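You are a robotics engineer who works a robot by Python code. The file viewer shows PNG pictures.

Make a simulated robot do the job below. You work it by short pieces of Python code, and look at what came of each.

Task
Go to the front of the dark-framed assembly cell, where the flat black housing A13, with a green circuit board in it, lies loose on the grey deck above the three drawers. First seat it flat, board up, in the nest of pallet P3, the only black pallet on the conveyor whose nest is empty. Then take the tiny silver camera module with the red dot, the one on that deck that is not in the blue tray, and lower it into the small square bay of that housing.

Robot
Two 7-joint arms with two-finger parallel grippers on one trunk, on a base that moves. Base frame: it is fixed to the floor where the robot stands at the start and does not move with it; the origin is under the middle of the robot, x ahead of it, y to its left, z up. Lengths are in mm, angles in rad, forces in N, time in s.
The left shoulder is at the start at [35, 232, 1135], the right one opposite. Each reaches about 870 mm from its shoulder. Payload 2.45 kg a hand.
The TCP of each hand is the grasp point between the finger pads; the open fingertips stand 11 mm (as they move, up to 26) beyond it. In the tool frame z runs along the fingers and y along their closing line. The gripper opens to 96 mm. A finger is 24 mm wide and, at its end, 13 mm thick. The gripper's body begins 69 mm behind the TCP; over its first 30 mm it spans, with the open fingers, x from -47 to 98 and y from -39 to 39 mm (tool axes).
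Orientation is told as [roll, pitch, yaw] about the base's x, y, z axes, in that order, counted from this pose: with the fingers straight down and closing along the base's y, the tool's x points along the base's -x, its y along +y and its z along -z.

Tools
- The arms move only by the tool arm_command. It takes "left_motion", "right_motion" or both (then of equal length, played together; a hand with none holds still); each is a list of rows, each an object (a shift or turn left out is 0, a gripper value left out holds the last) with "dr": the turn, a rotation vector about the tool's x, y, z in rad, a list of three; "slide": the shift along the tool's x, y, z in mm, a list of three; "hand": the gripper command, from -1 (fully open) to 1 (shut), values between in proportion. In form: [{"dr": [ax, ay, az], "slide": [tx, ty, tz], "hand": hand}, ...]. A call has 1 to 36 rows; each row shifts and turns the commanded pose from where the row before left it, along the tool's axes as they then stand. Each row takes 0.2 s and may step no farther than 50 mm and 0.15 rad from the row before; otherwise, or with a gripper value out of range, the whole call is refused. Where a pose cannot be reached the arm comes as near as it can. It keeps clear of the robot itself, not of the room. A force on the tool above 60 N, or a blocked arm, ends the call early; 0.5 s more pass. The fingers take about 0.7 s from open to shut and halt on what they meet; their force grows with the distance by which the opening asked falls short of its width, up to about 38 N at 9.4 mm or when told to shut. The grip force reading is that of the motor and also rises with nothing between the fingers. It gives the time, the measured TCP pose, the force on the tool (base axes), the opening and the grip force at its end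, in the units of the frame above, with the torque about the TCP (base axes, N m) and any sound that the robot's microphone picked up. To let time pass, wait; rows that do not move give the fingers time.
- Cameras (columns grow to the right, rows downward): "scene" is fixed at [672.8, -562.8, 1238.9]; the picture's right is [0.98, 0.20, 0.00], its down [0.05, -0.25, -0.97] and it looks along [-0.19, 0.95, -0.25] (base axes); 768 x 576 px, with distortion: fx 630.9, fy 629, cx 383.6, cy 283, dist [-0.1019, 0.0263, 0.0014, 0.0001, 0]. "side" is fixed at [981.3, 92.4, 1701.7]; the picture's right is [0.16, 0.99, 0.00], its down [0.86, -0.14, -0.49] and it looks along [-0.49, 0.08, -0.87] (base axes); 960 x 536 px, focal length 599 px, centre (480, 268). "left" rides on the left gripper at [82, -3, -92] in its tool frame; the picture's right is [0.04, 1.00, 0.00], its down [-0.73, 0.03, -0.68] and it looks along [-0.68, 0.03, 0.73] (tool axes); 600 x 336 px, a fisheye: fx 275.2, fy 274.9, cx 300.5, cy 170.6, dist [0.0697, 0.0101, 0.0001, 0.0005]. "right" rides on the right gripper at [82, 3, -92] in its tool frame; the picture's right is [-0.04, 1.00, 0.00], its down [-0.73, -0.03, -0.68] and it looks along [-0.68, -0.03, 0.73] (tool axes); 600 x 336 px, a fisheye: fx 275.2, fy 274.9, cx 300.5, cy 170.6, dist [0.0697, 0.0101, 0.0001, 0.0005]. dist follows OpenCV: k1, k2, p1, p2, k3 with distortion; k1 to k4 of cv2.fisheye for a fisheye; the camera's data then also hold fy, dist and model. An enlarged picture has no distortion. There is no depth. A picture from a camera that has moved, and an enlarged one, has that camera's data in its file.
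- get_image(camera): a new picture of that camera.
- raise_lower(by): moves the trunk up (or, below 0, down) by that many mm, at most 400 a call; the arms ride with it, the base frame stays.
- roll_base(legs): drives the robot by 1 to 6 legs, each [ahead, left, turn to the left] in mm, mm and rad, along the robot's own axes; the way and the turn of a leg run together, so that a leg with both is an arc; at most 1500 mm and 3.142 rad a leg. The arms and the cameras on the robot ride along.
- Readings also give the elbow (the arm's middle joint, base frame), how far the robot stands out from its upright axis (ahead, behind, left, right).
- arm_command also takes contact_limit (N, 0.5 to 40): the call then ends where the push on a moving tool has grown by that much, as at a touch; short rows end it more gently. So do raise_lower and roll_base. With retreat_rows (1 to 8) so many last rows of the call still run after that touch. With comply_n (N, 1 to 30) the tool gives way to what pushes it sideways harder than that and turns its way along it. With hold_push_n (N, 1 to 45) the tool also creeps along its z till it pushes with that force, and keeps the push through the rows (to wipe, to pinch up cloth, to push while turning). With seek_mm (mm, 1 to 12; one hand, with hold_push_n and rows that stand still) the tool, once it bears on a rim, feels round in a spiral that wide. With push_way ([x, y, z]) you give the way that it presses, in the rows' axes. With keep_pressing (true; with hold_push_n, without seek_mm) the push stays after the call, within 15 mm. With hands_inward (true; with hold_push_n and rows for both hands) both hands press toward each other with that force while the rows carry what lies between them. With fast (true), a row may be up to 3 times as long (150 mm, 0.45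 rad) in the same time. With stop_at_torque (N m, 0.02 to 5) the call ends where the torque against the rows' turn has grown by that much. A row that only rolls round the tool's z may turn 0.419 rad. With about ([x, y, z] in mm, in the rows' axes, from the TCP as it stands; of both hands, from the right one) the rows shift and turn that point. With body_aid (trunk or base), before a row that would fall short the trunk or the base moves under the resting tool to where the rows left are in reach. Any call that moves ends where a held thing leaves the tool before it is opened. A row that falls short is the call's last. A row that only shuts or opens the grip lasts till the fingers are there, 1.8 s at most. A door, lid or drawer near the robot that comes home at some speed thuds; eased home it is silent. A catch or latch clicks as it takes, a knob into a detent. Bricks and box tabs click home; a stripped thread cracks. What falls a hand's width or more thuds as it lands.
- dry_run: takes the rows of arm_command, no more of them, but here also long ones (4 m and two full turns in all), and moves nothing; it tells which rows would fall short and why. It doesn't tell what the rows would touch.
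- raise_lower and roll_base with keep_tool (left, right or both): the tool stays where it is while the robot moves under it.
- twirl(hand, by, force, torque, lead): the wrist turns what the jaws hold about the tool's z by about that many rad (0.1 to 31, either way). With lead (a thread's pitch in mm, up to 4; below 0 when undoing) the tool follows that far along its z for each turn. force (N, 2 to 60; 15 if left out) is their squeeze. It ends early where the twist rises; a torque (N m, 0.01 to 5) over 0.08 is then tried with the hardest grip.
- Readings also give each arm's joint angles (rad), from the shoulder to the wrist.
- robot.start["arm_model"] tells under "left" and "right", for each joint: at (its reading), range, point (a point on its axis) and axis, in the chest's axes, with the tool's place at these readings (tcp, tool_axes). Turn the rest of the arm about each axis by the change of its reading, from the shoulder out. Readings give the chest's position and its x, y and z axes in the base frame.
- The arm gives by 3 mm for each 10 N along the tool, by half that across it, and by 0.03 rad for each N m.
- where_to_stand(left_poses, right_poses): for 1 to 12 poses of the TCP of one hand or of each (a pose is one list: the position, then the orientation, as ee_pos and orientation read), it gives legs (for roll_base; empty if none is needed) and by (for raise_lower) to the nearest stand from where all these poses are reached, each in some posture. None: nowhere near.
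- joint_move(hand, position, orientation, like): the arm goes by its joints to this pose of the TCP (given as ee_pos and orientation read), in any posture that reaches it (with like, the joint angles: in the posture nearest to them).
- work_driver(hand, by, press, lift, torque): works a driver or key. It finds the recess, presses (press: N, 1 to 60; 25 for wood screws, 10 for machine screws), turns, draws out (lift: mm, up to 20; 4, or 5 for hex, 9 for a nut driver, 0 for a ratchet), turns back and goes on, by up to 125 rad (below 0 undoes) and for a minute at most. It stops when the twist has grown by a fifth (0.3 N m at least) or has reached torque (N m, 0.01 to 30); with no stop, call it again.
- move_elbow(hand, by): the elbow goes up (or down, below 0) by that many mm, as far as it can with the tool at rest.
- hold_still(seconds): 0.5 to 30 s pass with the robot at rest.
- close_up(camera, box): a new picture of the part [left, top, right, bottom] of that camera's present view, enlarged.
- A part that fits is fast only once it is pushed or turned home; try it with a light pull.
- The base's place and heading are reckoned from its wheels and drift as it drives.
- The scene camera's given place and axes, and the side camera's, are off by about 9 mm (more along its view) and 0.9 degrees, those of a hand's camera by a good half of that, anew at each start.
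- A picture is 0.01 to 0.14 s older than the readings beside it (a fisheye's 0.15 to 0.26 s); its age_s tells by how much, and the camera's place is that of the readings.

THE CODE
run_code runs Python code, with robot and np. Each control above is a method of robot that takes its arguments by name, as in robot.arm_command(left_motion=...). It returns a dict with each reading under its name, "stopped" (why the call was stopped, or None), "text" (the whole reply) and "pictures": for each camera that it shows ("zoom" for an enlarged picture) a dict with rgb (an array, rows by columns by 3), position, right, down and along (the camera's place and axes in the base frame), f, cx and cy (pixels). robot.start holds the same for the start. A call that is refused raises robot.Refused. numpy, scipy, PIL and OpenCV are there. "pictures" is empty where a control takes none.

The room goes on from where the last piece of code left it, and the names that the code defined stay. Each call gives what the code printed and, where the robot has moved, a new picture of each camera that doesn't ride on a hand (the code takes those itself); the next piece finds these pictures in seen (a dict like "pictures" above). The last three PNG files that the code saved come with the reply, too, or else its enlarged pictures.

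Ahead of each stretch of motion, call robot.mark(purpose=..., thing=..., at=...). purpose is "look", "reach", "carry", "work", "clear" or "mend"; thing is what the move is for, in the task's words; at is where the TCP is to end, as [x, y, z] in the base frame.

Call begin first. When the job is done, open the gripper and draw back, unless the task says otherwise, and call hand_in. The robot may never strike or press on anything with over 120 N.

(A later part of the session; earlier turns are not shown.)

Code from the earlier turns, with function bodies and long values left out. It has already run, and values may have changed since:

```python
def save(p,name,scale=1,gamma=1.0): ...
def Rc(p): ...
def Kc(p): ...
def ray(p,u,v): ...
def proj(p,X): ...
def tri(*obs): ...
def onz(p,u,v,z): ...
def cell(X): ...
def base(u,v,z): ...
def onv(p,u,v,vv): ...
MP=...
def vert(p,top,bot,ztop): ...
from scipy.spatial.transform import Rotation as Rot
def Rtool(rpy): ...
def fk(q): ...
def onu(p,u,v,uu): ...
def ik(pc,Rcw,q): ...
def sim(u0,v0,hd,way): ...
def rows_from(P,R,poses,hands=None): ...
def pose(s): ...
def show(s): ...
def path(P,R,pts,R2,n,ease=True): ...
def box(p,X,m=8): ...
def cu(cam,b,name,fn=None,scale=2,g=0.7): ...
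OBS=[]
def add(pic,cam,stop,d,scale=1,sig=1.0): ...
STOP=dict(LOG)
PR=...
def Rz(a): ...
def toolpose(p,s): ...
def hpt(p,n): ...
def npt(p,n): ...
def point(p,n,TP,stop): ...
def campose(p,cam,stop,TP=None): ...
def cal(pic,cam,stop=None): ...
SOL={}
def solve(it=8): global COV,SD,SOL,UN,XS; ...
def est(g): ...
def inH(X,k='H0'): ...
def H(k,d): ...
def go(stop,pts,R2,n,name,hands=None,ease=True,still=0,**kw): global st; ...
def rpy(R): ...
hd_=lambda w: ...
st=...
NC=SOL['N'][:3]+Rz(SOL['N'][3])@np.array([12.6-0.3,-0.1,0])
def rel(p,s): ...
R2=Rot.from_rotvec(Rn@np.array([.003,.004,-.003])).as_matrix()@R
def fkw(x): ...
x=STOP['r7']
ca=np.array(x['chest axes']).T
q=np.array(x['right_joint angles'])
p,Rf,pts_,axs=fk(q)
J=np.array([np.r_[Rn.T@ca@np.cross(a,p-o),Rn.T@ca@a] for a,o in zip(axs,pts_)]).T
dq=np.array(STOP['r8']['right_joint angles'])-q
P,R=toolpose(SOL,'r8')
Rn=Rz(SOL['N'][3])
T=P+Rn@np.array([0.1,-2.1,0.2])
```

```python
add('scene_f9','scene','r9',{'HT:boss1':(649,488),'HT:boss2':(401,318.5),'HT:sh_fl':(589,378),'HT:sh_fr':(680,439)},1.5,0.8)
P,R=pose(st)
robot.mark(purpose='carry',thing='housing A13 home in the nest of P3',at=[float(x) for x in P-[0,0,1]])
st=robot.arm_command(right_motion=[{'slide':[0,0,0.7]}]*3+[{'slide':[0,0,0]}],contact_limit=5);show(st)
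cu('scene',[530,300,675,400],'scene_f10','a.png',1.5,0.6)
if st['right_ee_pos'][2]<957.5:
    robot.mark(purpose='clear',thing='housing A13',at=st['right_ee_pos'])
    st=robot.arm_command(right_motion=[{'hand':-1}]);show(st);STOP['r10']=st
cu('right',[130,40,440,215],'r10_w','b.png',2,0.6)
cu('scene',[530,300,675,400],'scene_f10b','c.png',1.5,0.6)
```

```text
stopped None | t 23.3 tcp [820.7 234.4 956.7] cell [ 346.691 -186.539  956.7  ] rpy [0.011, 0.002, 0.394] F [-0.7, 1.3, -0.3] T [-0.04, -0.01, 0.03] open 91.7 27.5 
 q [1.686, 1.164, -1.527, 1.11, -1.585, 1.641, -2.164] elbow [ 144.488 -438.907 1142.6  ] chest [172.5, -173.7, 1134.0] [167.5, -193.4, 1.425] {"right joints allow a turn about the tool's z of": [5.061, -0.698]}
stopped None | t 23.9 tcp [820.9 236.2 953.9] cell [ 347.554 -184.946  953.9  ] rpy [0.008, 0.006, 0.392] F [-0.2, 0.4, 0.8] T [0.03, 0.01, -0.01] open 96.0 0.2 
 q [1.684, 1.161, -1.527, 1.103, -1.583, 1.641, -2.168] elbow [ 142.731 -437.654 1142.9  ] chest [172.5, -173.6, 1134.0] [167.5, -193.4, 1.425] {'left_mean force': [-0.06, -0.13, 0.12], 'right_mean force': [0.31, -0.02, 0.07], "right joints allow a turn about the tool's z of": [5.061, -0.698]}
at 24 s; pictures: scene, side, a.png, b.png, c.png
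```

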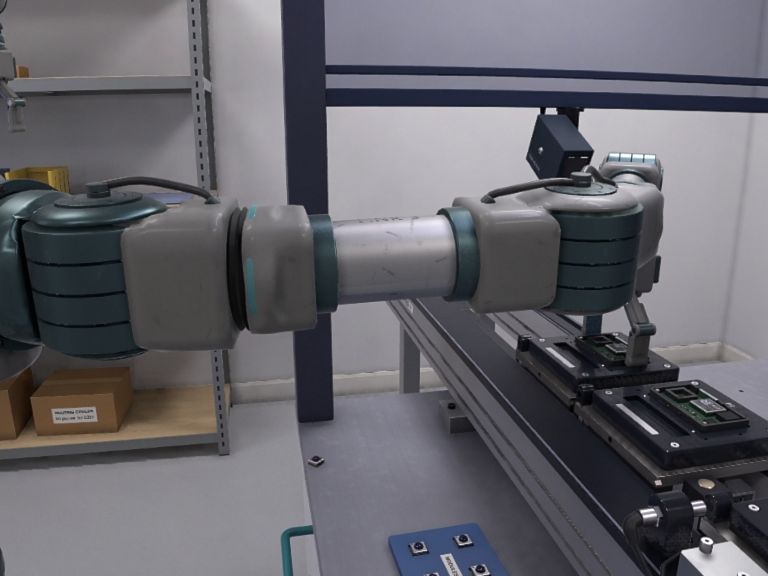

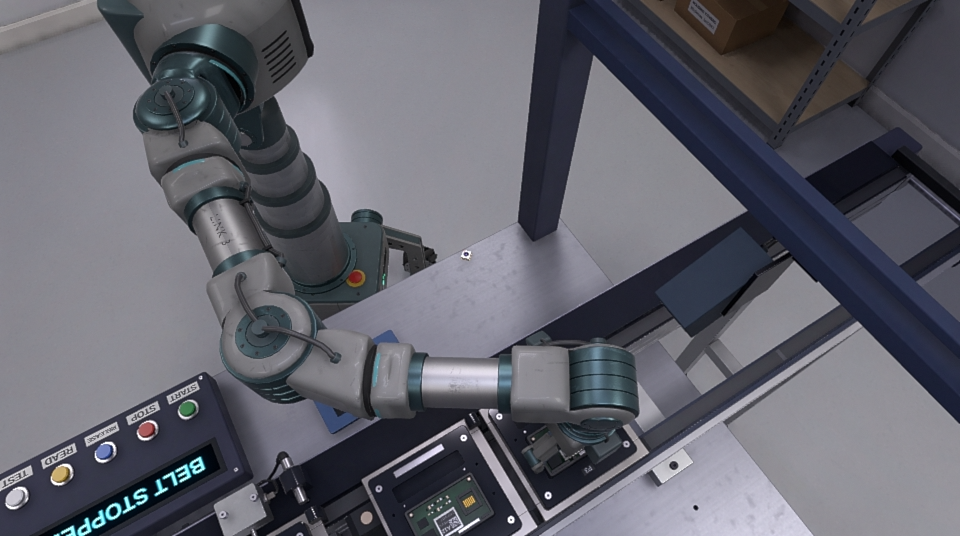

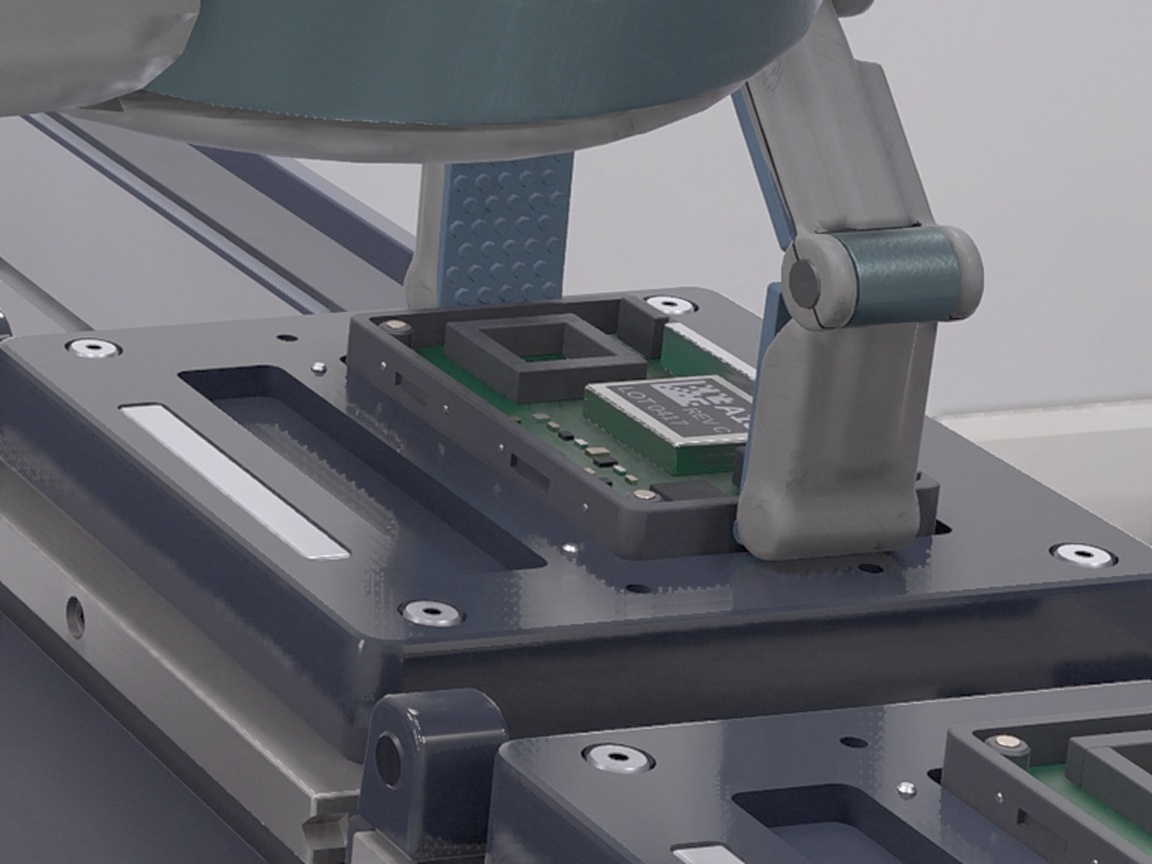

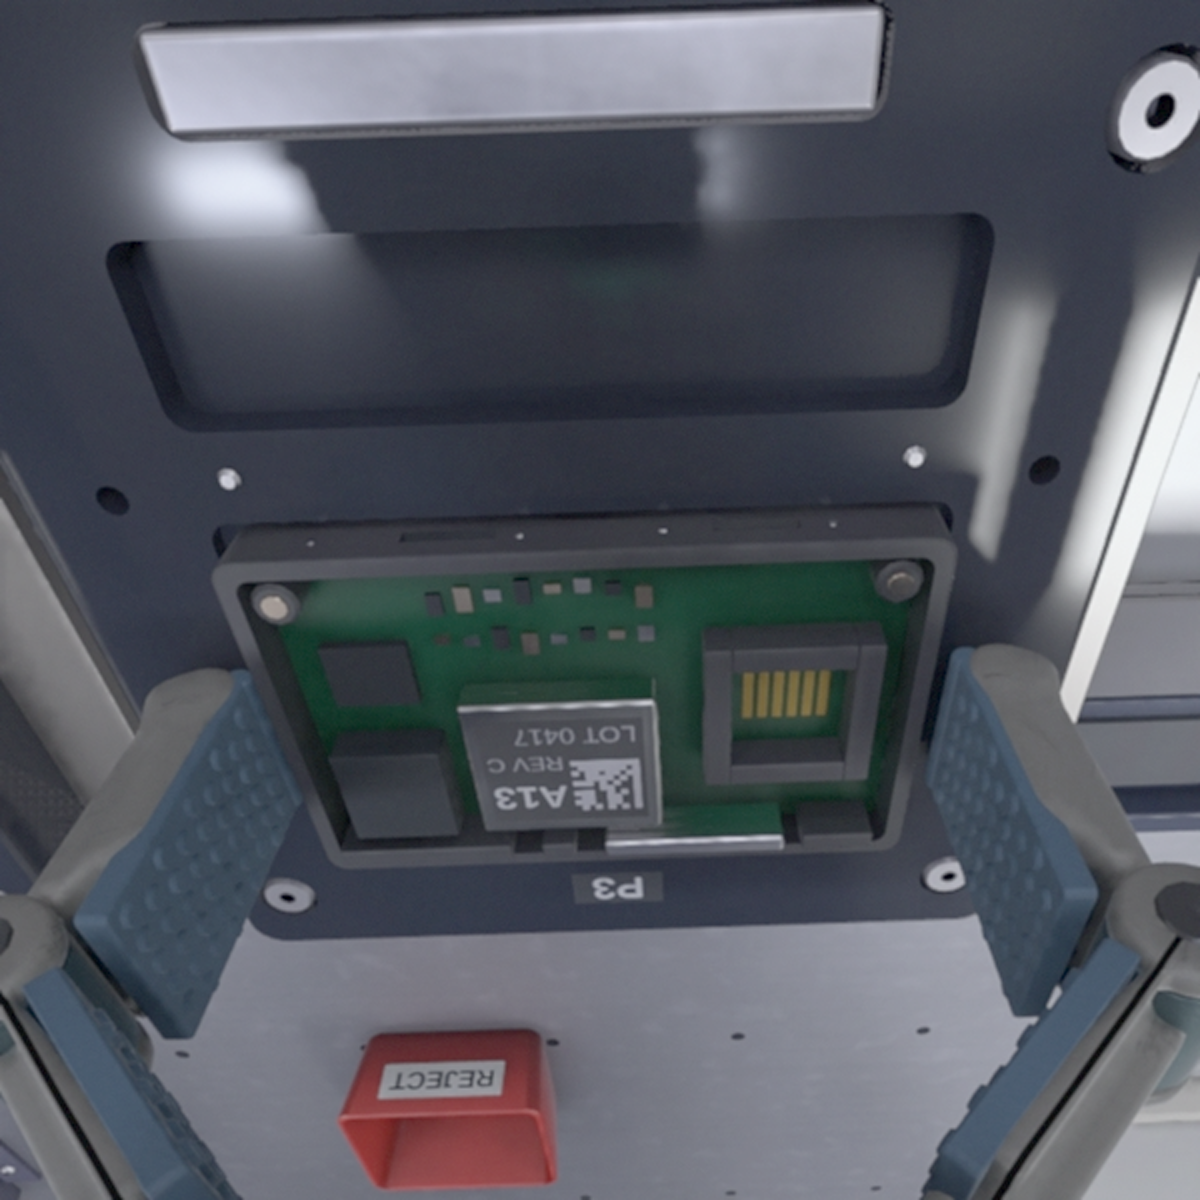

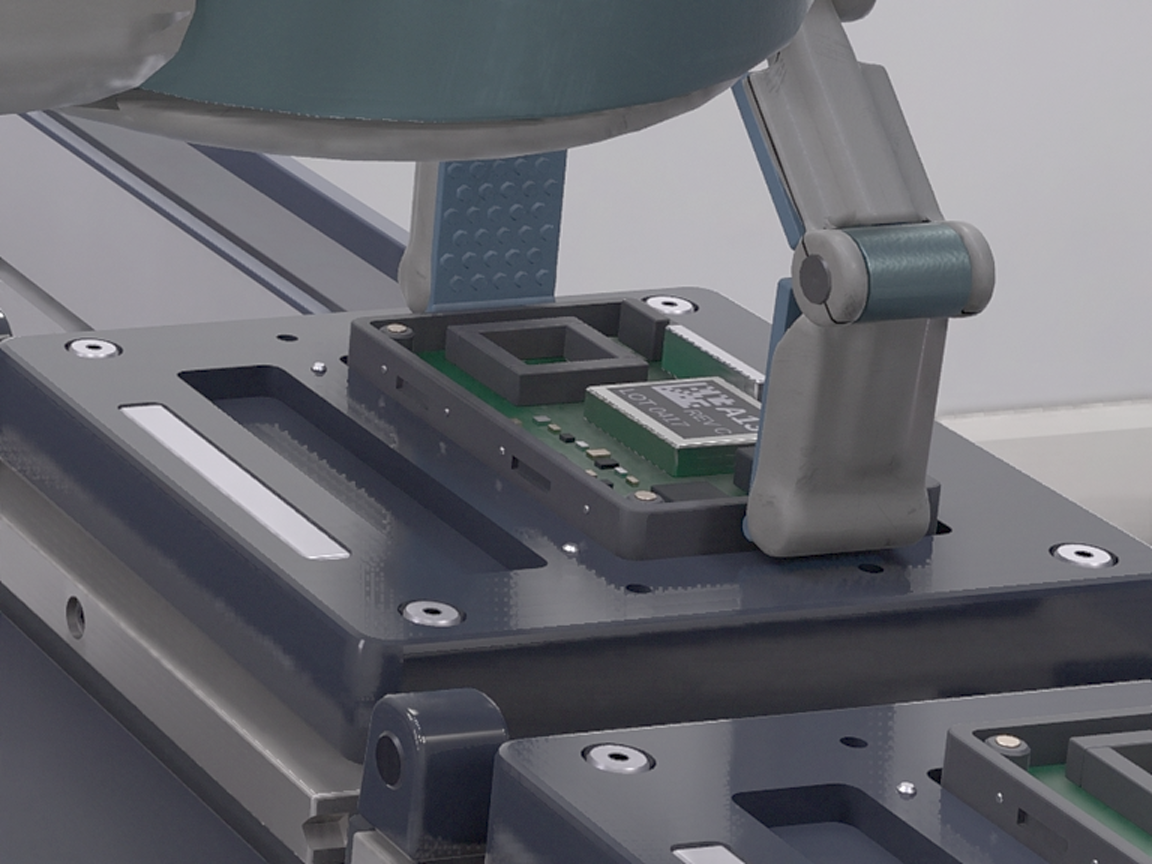

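```python
PR['H3']=(np.r_[NC+[0,0,7.3],SOL['N'][3]],None)
add('r10_w','right','r10',{'N:s1':(1161,109),'N:h1':(1044,470),'N:h4':(113,500),'N:s3':(288,898),'N:s2':(948,876.5),**H('H3',{'boss1':(272.5,607),'boss2':(900,583),'w1':(646,634),'w2':(582,585.5),'sh_fr':(457,706),'sh_fl':(657,701),'sh_bl':(661,824),'sh_br':(484,831)})},2,0.7)
add('scene_f10b','scene',None,H('H3',{'boss1':(646,495),'boss2':(397,328),'sh_fl':(585,386),'sh_fr':(678,446)}),1.5,0.9)
solve(4)
print(est(lambda p:np.r_[Rz(-p['N'][3])@(p['H3'][:3]-p['N'][:3]),p['H3'][3]-p['N'][3]]))
c=cal('scene_n2','scene');c2=cal('side_p','side')
print('P2 bosses',inH(tri((c,202/1.5,288/1.5),(c2,209.5,392))[0],'N'),inH(tri((c,635/1.5,581/1.5),(c2,45.5,494))[0],'N'))
M3={}
for n,(a,b) in MP.items():
    M3[n],e=tri((cal('side_m','side'),*a),(cal('scene_m','scene'),*b));print(n,M3[n],e)
print(SOL['red'],SOL['blk'],SOL['mb_br'],SOL['H1'][2]-10.3)
MC=(M3['top_bl']+M3['top_fr'])/2;d=M3['base_bl']-M3['base_br'];MY=np.arctan2(-d[0],d[1]);print(MC,MY,np.linalg.norm(d))
```

```text
it 3 rms 0.7141109014570552
  out scene_h2 H0:bay_o_fr [-0.484  2.878]
  out scene_h2 H0:sh_fr [ 0.819 -2.652]
  out fingR T:top-- [3.139 2.855]
  out fingL T:top++ [-2.773  0.136]
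  out fingL T:top-+ [-3.46   2.914]
(array([12.173,  0.414,  7.425,  0.004]), array([0.119, 0.117, 0.139, 0.002]))
P2 bosses [  -8.385 -131.769    7.104] [  -8.408 -210.824    7.217]
red [434.581 151.412 790.763] [0.0, 0.0]
top_br [445.665 144.296 790.735] [0.1, 0.1]
top_bl [451.422 158.313 790.244] [0.0, 0.0]
top_fr [432.031 150.413 790.398] [0.0, 0.0]
base_br [445.739 143.817 785.152] [0.1, 0.1]
base_bl [452.034 158.615 785.099] [0.2, 0.2]
bot_br [445.771 143.783 784.237] [0.1, 0.1]
lens [441.79  154.467 792.892] [0.1, 0.1]
[434.535 151.489 790.68 ] [438.774 161.563 790.672] [445.78  143.783 784.23 ] 784.2261388679547
[441.727 154.363 790.321] -0.4022150628870544 16.080721256185296
at 24 s; pictures: none, as the robot has not moved
```

```python
P,R=toolpose(SOL,'r10')
T=np.r_[MC[:2],829.]
up=P+[0,0,22]
ps=[(P+[0,0,4],R),(P+[0,0,12],R),(up,R)]
ps2=path(up,R,[base(318,-186,996),base(200,-172,990),base(70,-140,945),base(-20,-120,875),T],Rtool([-0.003,0,MY]),19)
hands=[None]*3+[hd_(w) for w in np.interp(np.arange(19),[2,12],[96,30])]
rows=rows_from(P,R,ps+ps2,hands)+[{'slide':[0,0,0]}]*2
print(np.round([cell(p) for p,_ in ps2]).tolist())
d=robot.dry_run(right_motion=rows);print(d['text'])
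assert 'every row is in reach' in d['text']
robot.mark(purpose='reach',thing='camera module with the red dot',at=[float(x) for x in T])
st=robot.arm_command(right_motion=rows);show(st);STOP['r11']=st
cu('right',[225,75,345,195],'r11_m','a.png',2,0.7)
cu('scene',[280,410,360,480],'scene_f11','b.png',1.5,0.7)
cu('right',[190,90,390,260],'r11_w','c.png',2,0.7)
```

```text
[[338.0, -185.0, 984.0], [325.0, -186.0, 992.0], [308.0, -186.0, 1000.0], [287.0, -185.0, 1004.0], [261.0, -182.0, 1003.0], [233.0, -178.0, 998.0], [203.0, -173.0, 991.0], [173.0, -166.0, 982.0], [143.0, -159.0, 973.0], [115.0, -152.0, 963.0], [86.0, -144.0, 952.0], [58.0, -137.0, 939.0], [31.0, -131.0, 925.0], [8.0, -126.0, 909.0], [-10.0, -122.0, 891.0], [-21.0, -120.0, 872.0], [-28.0, -119.0, 855.0], [-32.0, -118.0, 840.0], [-35.0, -118.0, 829.0]]
every row is in reach
stopped None | t 29.6 tcp [444.  154.7 829.5] cell [ -32.317 -118.66   829.5  ] rpy [0.002, -0.002, -0.407] F [0.6, 0.4, -0.2] T [-0.02, 0.01, 0.03] open 29.6 0.0 
 q [1.443, 0.995, -1.653, 2.183, -1.812, 1.429, -0.099] elbow [ 138.275 -384.038 1090.4  ] chest [171.9, -174.3, 1134.5] [167.5, -193.4, 1.425] {'left_mean force': [0.08, -0.15, 0.05], 'right_mean force': [-0.19, 0.08, -0.22], "right joints allow a turn about the tool's z of": [3.142, -2.793]}
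at 30 s; pictures: scene, side, a.png, b.png, c.png
```

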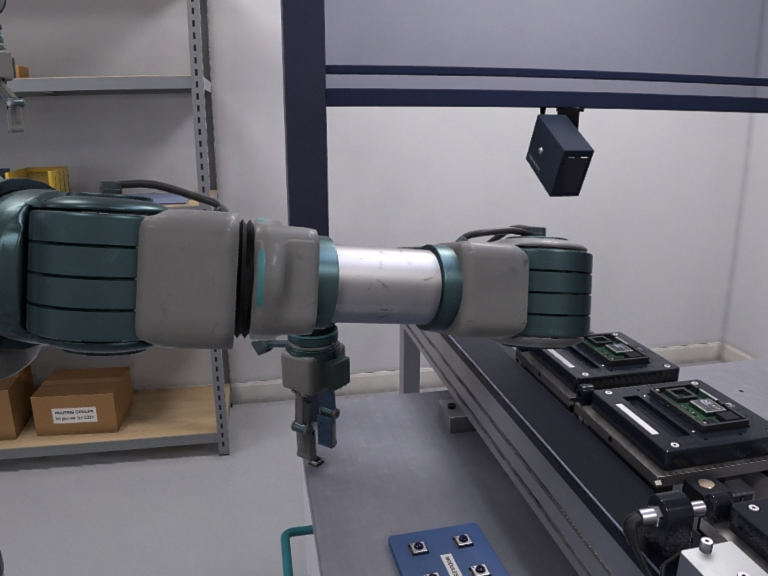

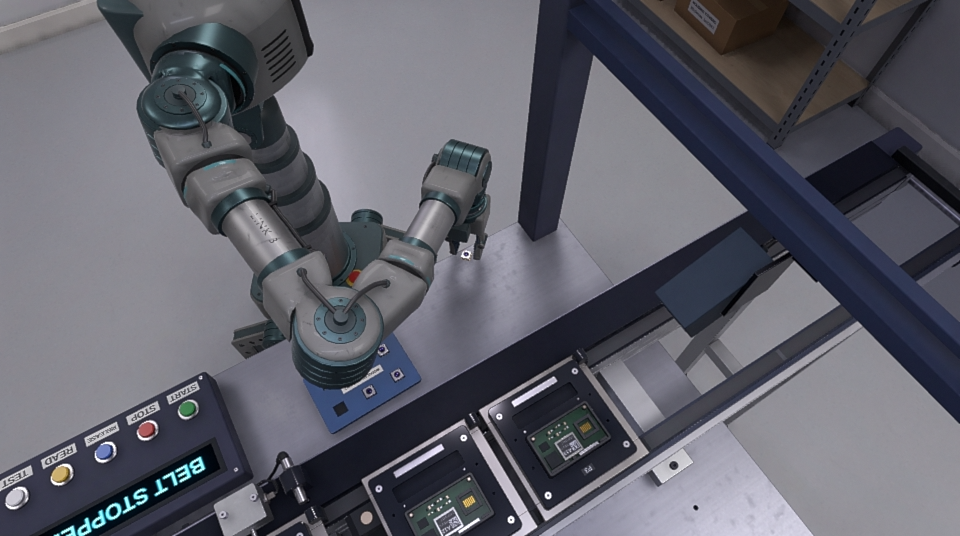

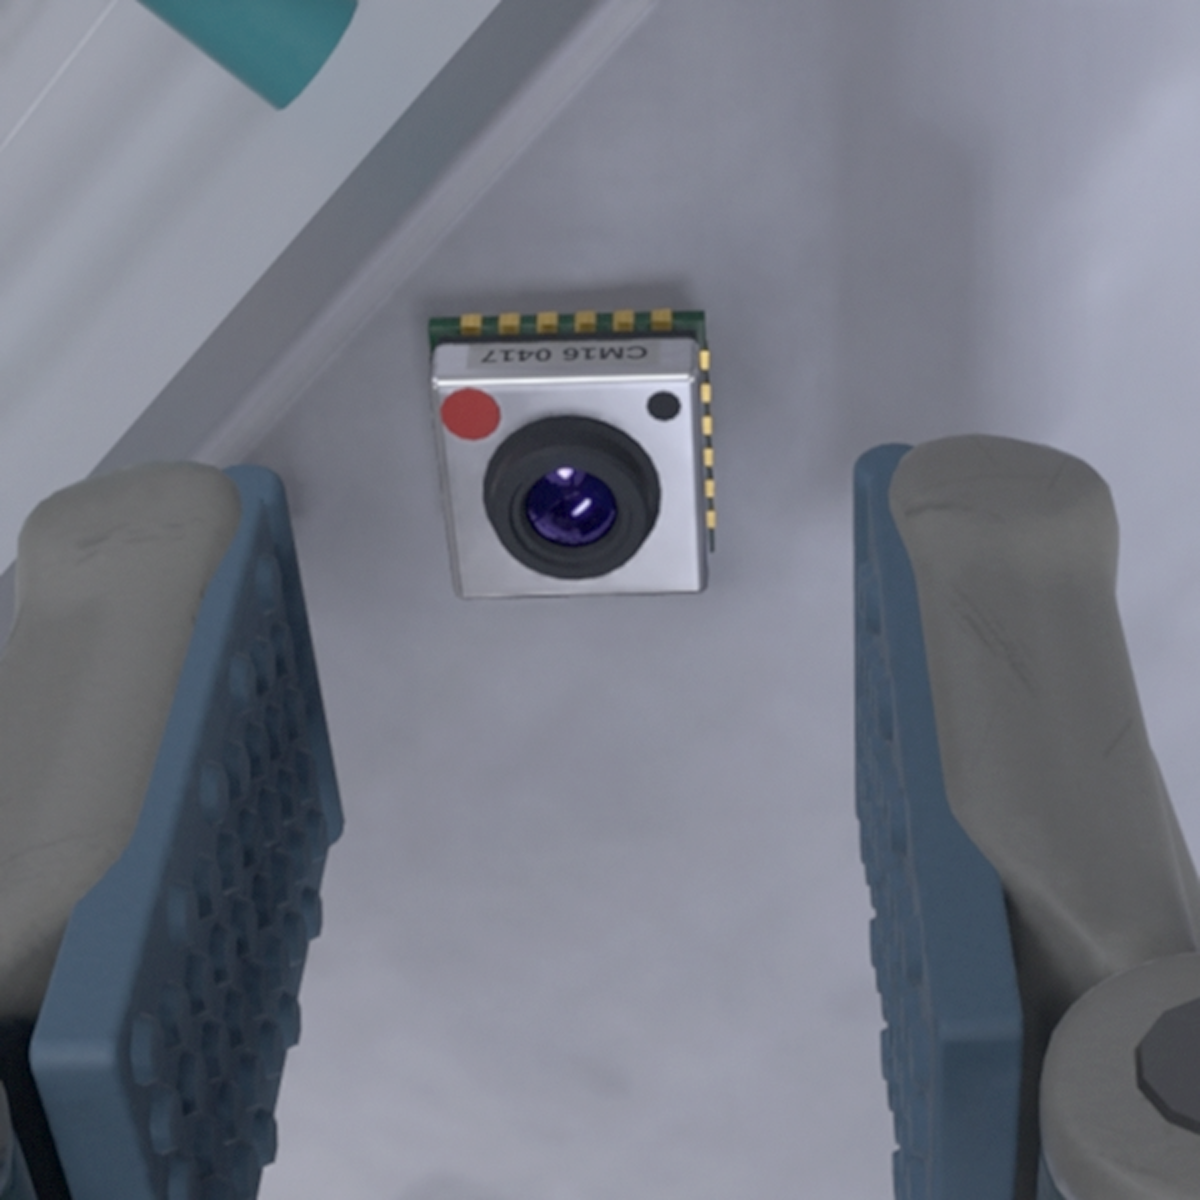

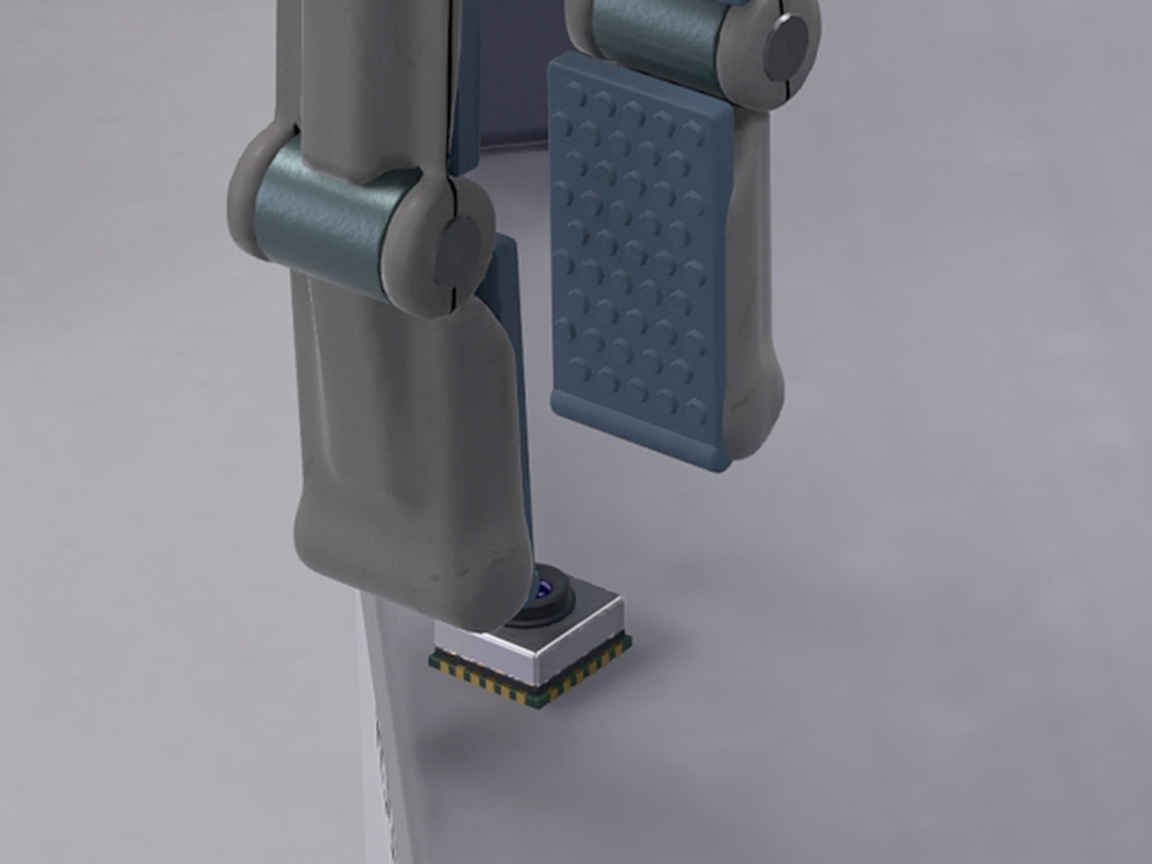

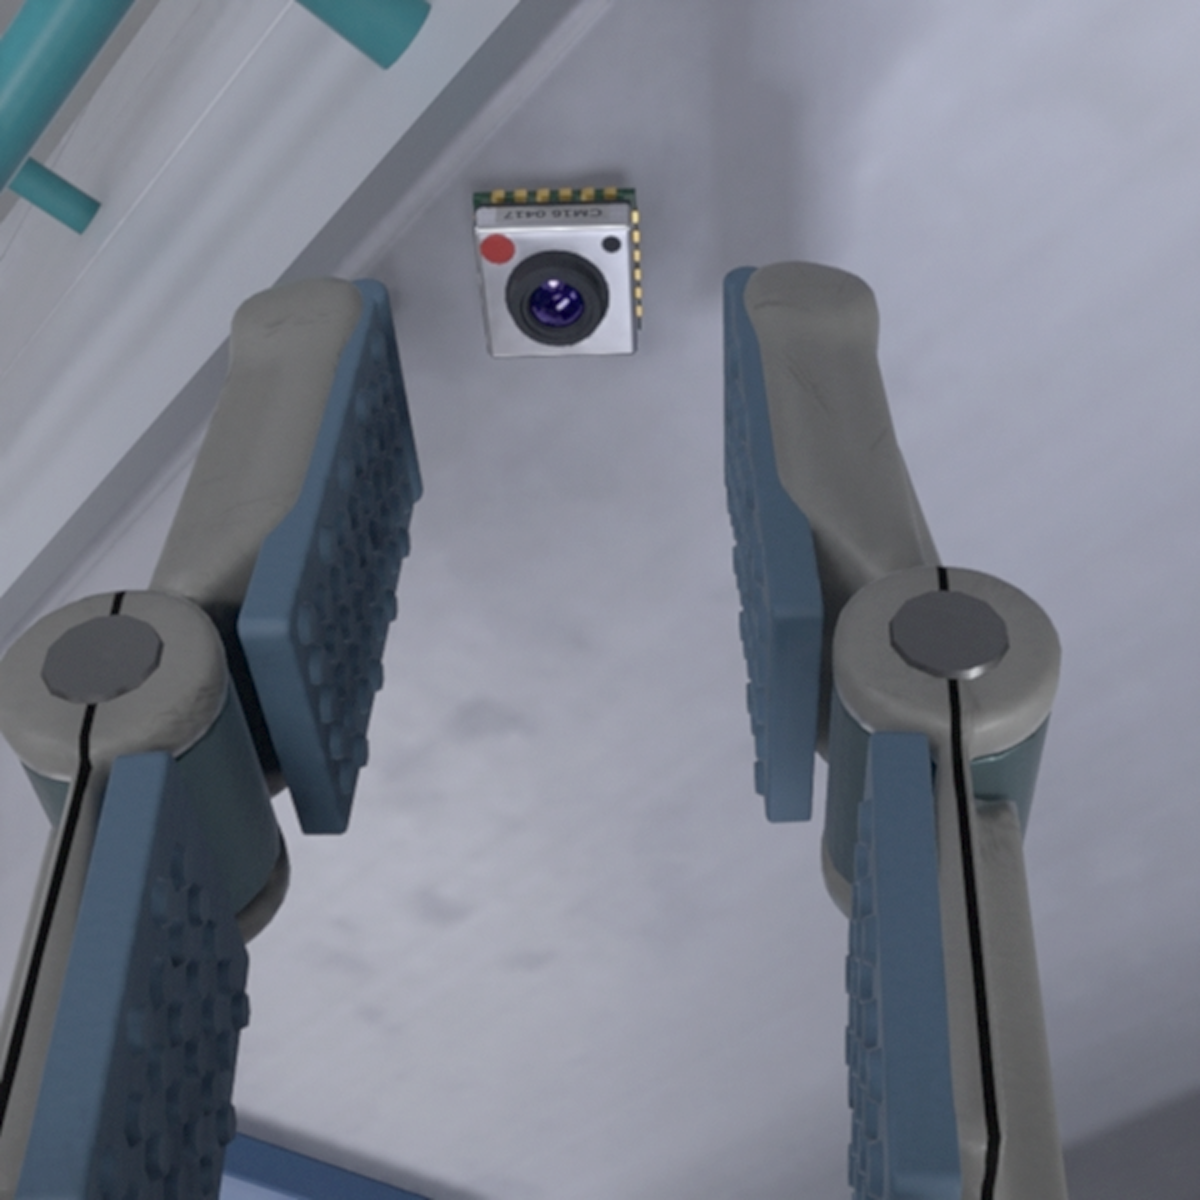

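```python
add('r11_m','right','r11',{'red':(470.5,414),'blk':(664,405.5)},2,0.8)
solve(3)
P,R=toolpose(SOL,'r11');print(P,rpy(R))
def tray(pic,cam,stop,u,v):
    P,R=toolpose(SOL,stop);o,d=ray(cal(pic,cam,stop),u,v);return R.T@(o-P),R.T@d
def tplane(pic,cam,stop,u,v,ax,val):
    o,d=tray(pic,cam,stop,u,v);return o+d*(val-o[ax])/d[ax]
f=SOL['fing'];print(f)
print('knuckles',[tplane('r11_w','right','r11',u/2,v/2,0,f[2]) for u,v in [(102,657),(948,633)]])
print('tips',[tplane('r11_m','right','r11',u/2,v/2,0,x) for u,v,x in [(280,473,f[0]),(856,455,f[0]),(343,828,-f[0])]])
print('scene',[tplane('scene_f11','scene','r11',u/1.5,v/1.5,1,y) for u,v,y in [(551,412,14.8),(719,474,14.8),(787,48,27.2),(459,251,-27.2)]])
dz=SOL['mb_br'][2];c=cal('r11_m','right','r11')
print('deck',dz,'red',SOL['red'])
for n,(u,v,z) in {'bot_fr':(428,319,0),'bot_fl':(705,310,0),'top_fr':(431,381,6.2),'top_fl':(699,374,6.2),'top_br':(456,599,6.2),'top_bl':(708,592,6.2)}.items(): print(n,R.T@(onz(c,u/2,v/2,dz+z)-P))
cu('side',[520,395,620,480],'side_h3','a.png',1.5,0.6)
cu('side',[436,232,500,270],'side_f11','b.png',1,0.7)
```

```text
it 2 rms 0.7099220557956346
  out scene_h2 H0:bay_o_fr [-0.485  2.873]
  out scene_h2 H0:sh_fr [ 0.818 -2.656]
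  out fingR T:top-- [3.127 2.842]
  out fingL T:top++ [-2.739  0.126]
  out fingL T:top-+ [-3.428  2.898]
[443.766 154.553 829.397] [ 0.002 -0.002 -0.407]
[ 11.916 -32.336  13.192  60.759 -35.807]
knuckles [array([ 13.192, -27.779, -20.587]), array([ 13.192,  27.583, -20.576])]
tips [array([ 11.916, -15.011,  25.663]), array([11.916, 14.831, 25.69 ]), array([-11.916, -14.972,  25.473])]
scene [array([11.357, 14.8  , 25.624]), array([-12.822,  14.8  ,  25.684]), array([-14.112,  27.2  , -21.265]), array([-13.361, -27.2  , -20.751])]
deck 784.2626815021745 red [434.611 151.509 790.72 ]
bot_fr [ 9.747 -9.146 45.097]
bot_fl [ 9.75   6.867 45.129]
top_fr [ 9.309 -8.528 38.9  ]
top_fl [ 9.208  6.527 38.929]
top_br [-5.522 -8.71  38.928]
top_bl [-5.587  6.42  38.958]
at 30 s; pictures: a.png, b.png
```

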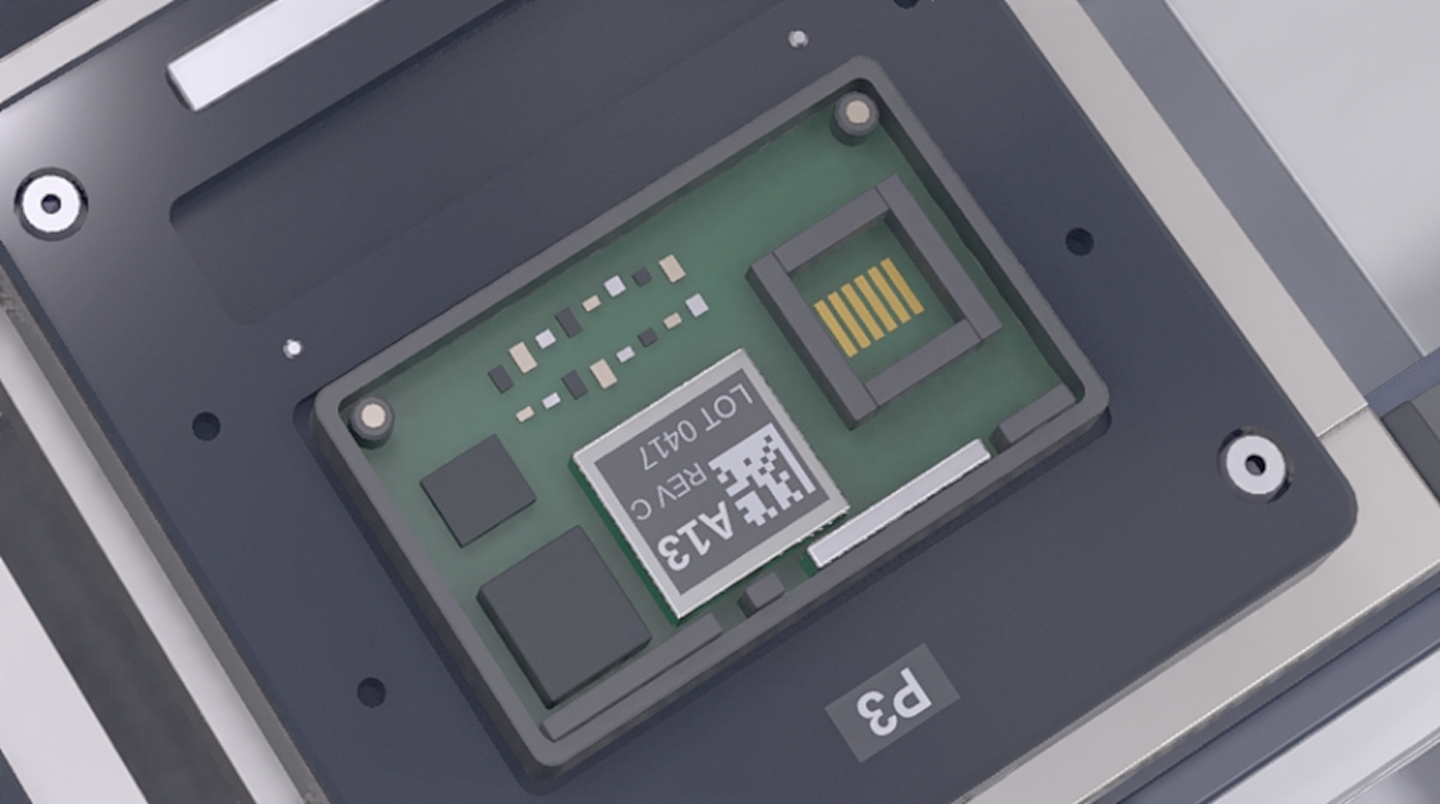

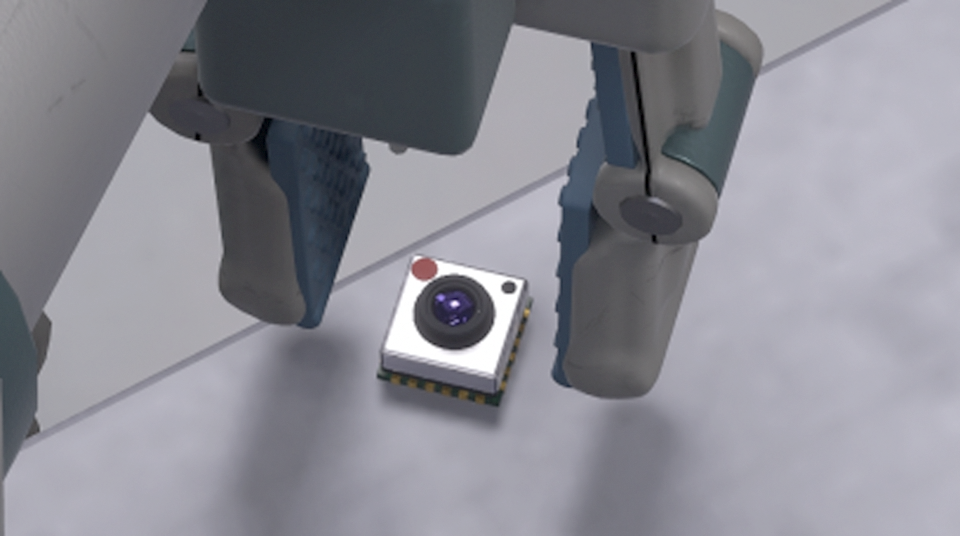

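```python
add('side_h3','side',None,{**H('H3',{'boss1':(372.5,415),'boss2':(857,111),'w1':(696.5,305),'w2':(615,286),'sh_fr':(573,458),'sh_fl':(742,348),'sh_bl':(850,509),'sh_br':(679,620),'bay_o_fl':(898,174),'bay_o_bl':(1003,326),'bay_i_fr':(789,274),'bay_i_fl':(891,210),'bay_i_bl':(965,318),'bay_i_br':(862,384)})},1.5,1.0)
P,R=toolpose(SOL,'r11');T=P+R@np.array([1.5,-1.3,15.7])
robot.mark(purpose='reach',thing='camera module with the red dot',at=[float(x) for x in T])
go('r11',[T],R,5,'r12',hands=[hd_(23)]+[None]*4,still=2,contact_limit=4)
cu('right',[225,75,345,195],'r12_m','a.png',2,0.7)
cu('scene',[280,420,360,490],'scene_f12','b.png',1.5,0.7)
cu('side',[436,232,500,270],'side_f12','c.png',1,0.7)
```

```text
stopped None | t 31.1 tcp [441.1 154.3 812.4] cell [ -35.154 -117.939  812.4  ] rpy [0.0, -0.002, -0.407] F [-0.2, -0.1, -0.4] T [0.0, 0.0, -0.01] open 23.8 0.0 
 q [1.41, 0.983, -1.669, 2.168, -1.85, 1.405, -0.094] elbow [ 137.475 -380.691 1077.1  ] chest [171.8, -174.2, 1134.5] [167.5, -193.4, 1.425] {'left_mean force': [-0.01, 0.44, -0.31], 'right_mean force': [-0.07, 0.12, 0.1], "right joints allow a turn about the tool's z of": [3.142, -2.967]}
at 31 s; pictures: scene, side, a.png, b.png, c.png
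```

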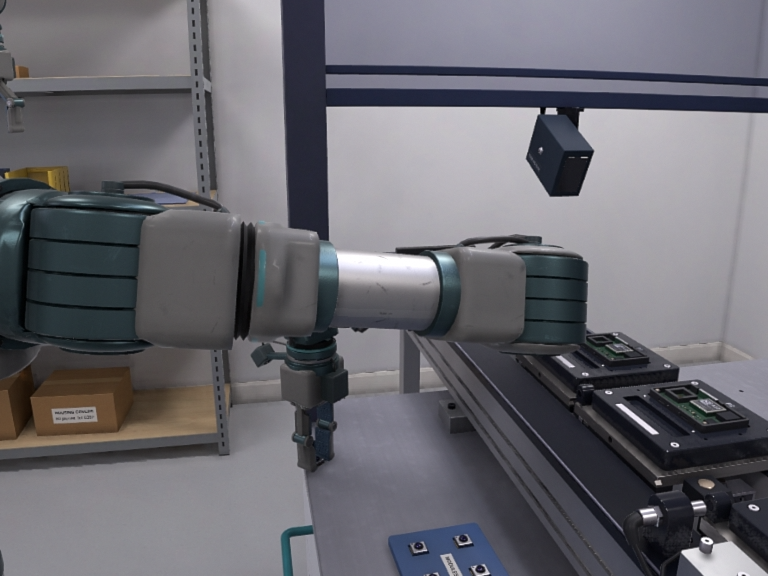

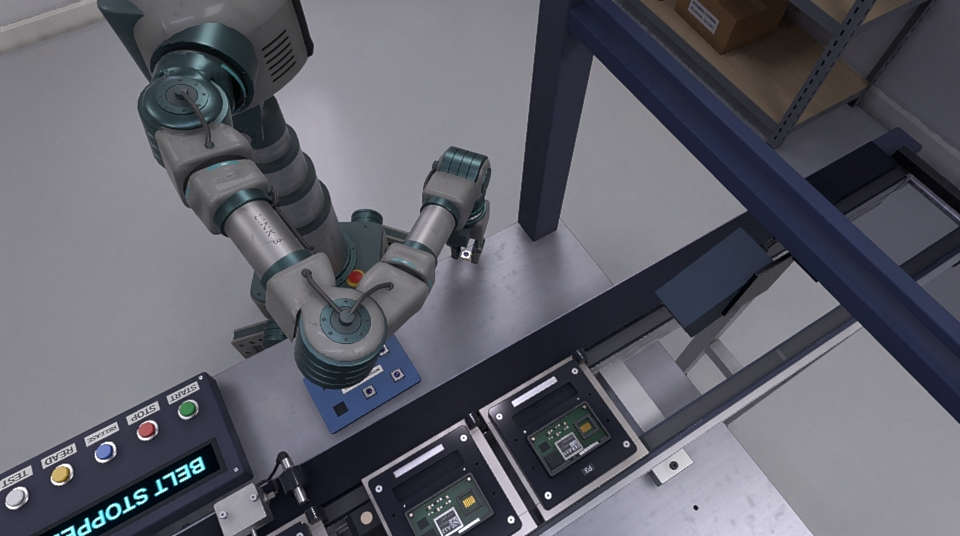

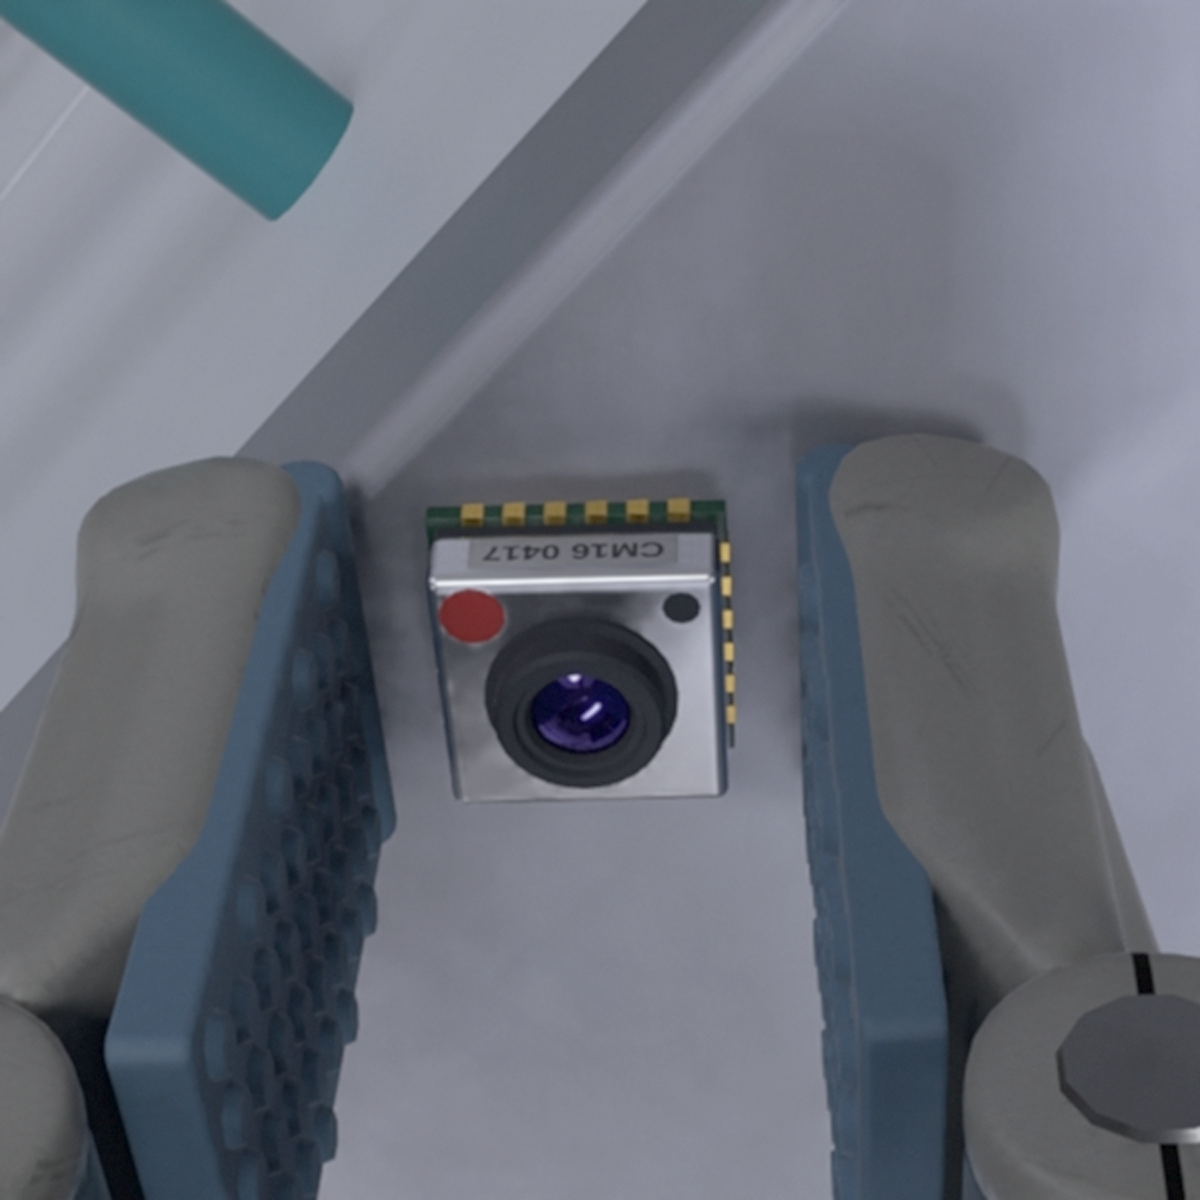

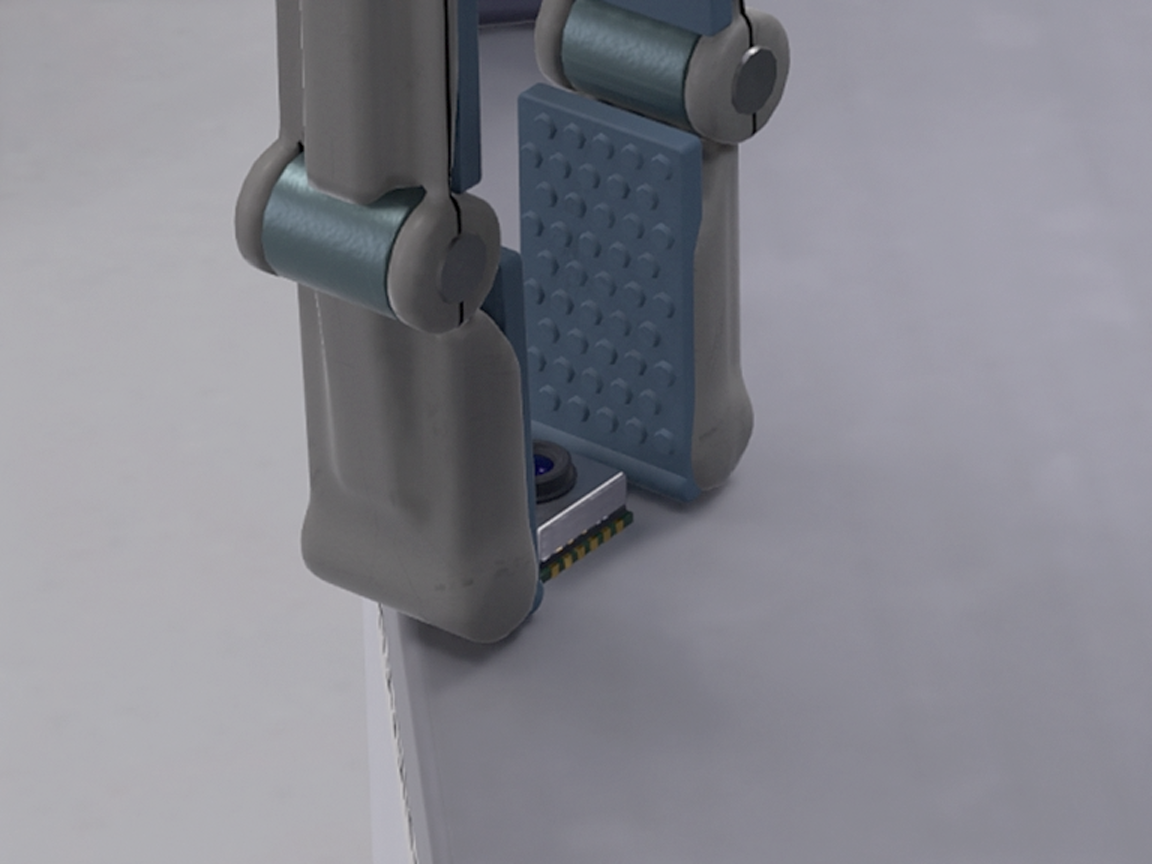

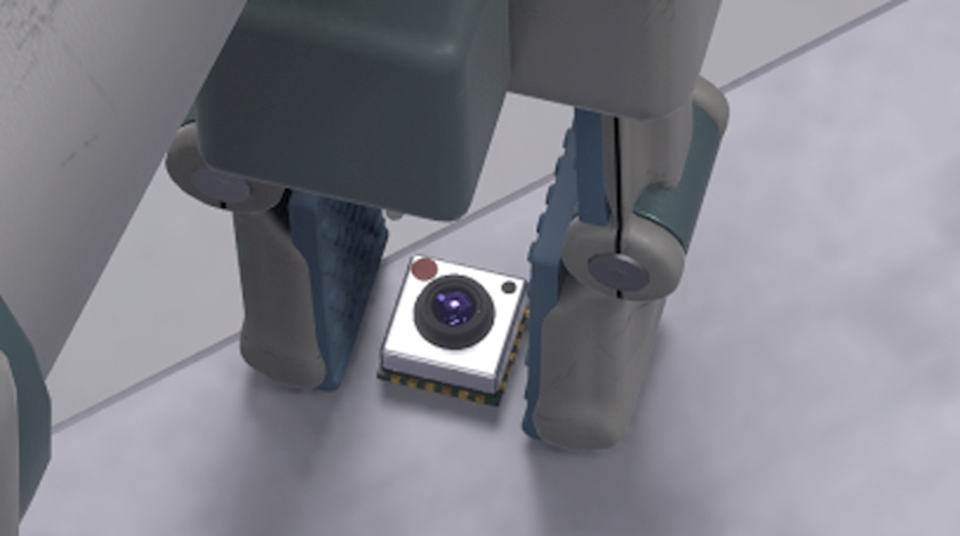

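```python
add('r12_m','right','r12',{'red':(472,616),'blk':(681.5,607.5)},2,0.8)
solve(3)
dz=SOL['mb_br'][2]
for s,a,b in [('11',(650,215),(787,48)),('11',(202,120),(459,251)),('12',(618,271),(755,80)),('12',(221,184),(464,268))]:
    X,e=tri((cal('side_f'+s,'side'),*a),(cal('scene_f'+s,'scene'),b[0]/1.5,b[1]/1.5));print(s,'knuckle',X,'tip above deck',X[2]-46.7-dz,e)
X,e=tri((cal('side_f12','side'),525,437),(cal('scene_f12','scene'),688/1.5,504/1.5));print('tip',X[2]-dz,e)
P,R=toolpose(SOL,'r12');print(P[2]-dz-26.1,R.T@(np.r_[MC[:2],dz]-P))
```

```text
it 2 rms 0.7105774349493552
  out scene_h2 H0:bay_o_fr [-0.427  2.899]
  out scene_h2 H0:sh_fr [ 0.973 -2.593]
  out fingR T:top-- [3.127 2.837]
  out fingL T:top++ [-2.801  0.104]
  out fingL T:top-+ [-3.467  2.88 ]
11 knuckle [466.949 175.267 850.01 ] tip above deck 19.087473662000548 [0.0, 0.0]
11 knuckle [445.292 124.546 849.736] tip above deck 18.813400696747976 [0.3, 0.3]
12 knuckle [463.711 171.898 832.667] tip above deck 1.7445491875790822 [0.1, 0.1]
12 knuckle [444.277 126.254 832.606] tip above deck 1.6838586917402836 [0.0, 0.0]
tip 1.3310387651426936 [0.1, 0.1]
2.2073808743096137 [-0.178  0.056 28.308]
at 31 s; pictures: none, as the robot has not moved
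```

```python
robot.mark(purpose='reach',thing='camera module with the red dot',at=[float(x) for x in P+[0,0,1]])
st=robot.arm_command(right_motion=[{'slide':[0,0,-0.9],'hand':hd_(19.5)},{'slide':[0,0,0]},{'hand':hd_(9)},{'slide':[0,0,0]}]);show(st);STOP['r13']=st
cu('right',[225,75,345,195],'r13_m','a.png',2,0.7)
cu('scene',[280,420,360,490],'scene_f13','b.png',1.5,0.7)
cu('side',[436,232,500,270],'side_f13','c.png',1,0.7)
```

```text
stopped None | t 32.5 tcp [440.7 155.2 812.5] cell [ -35.186 -116.955  812.5  ] rpy [-0.001, -0.002, -0.409] F [0.9, -0.2, -0.5] T [-0.01, -0.01, -0.02] open 16.1 23.3 
 q [1.412, 0.983, -1.667, 2.169, -1.847, 1.408, -0.094] elbow [ 140.087 -381.968 1080.7  ] chest [171.8, -174.3, 1134.5] [167.5, -193.4, 1.425] {'left_mean force': [0.15, 0.09, 0.19], 'right_mean force': [0.17, 0.02, 0.19], "right joints allow a turn about the tool's z of": [3.142, -2.967]}
at 33 s; pictures: scene, side, a.png, b.png, c.png
```

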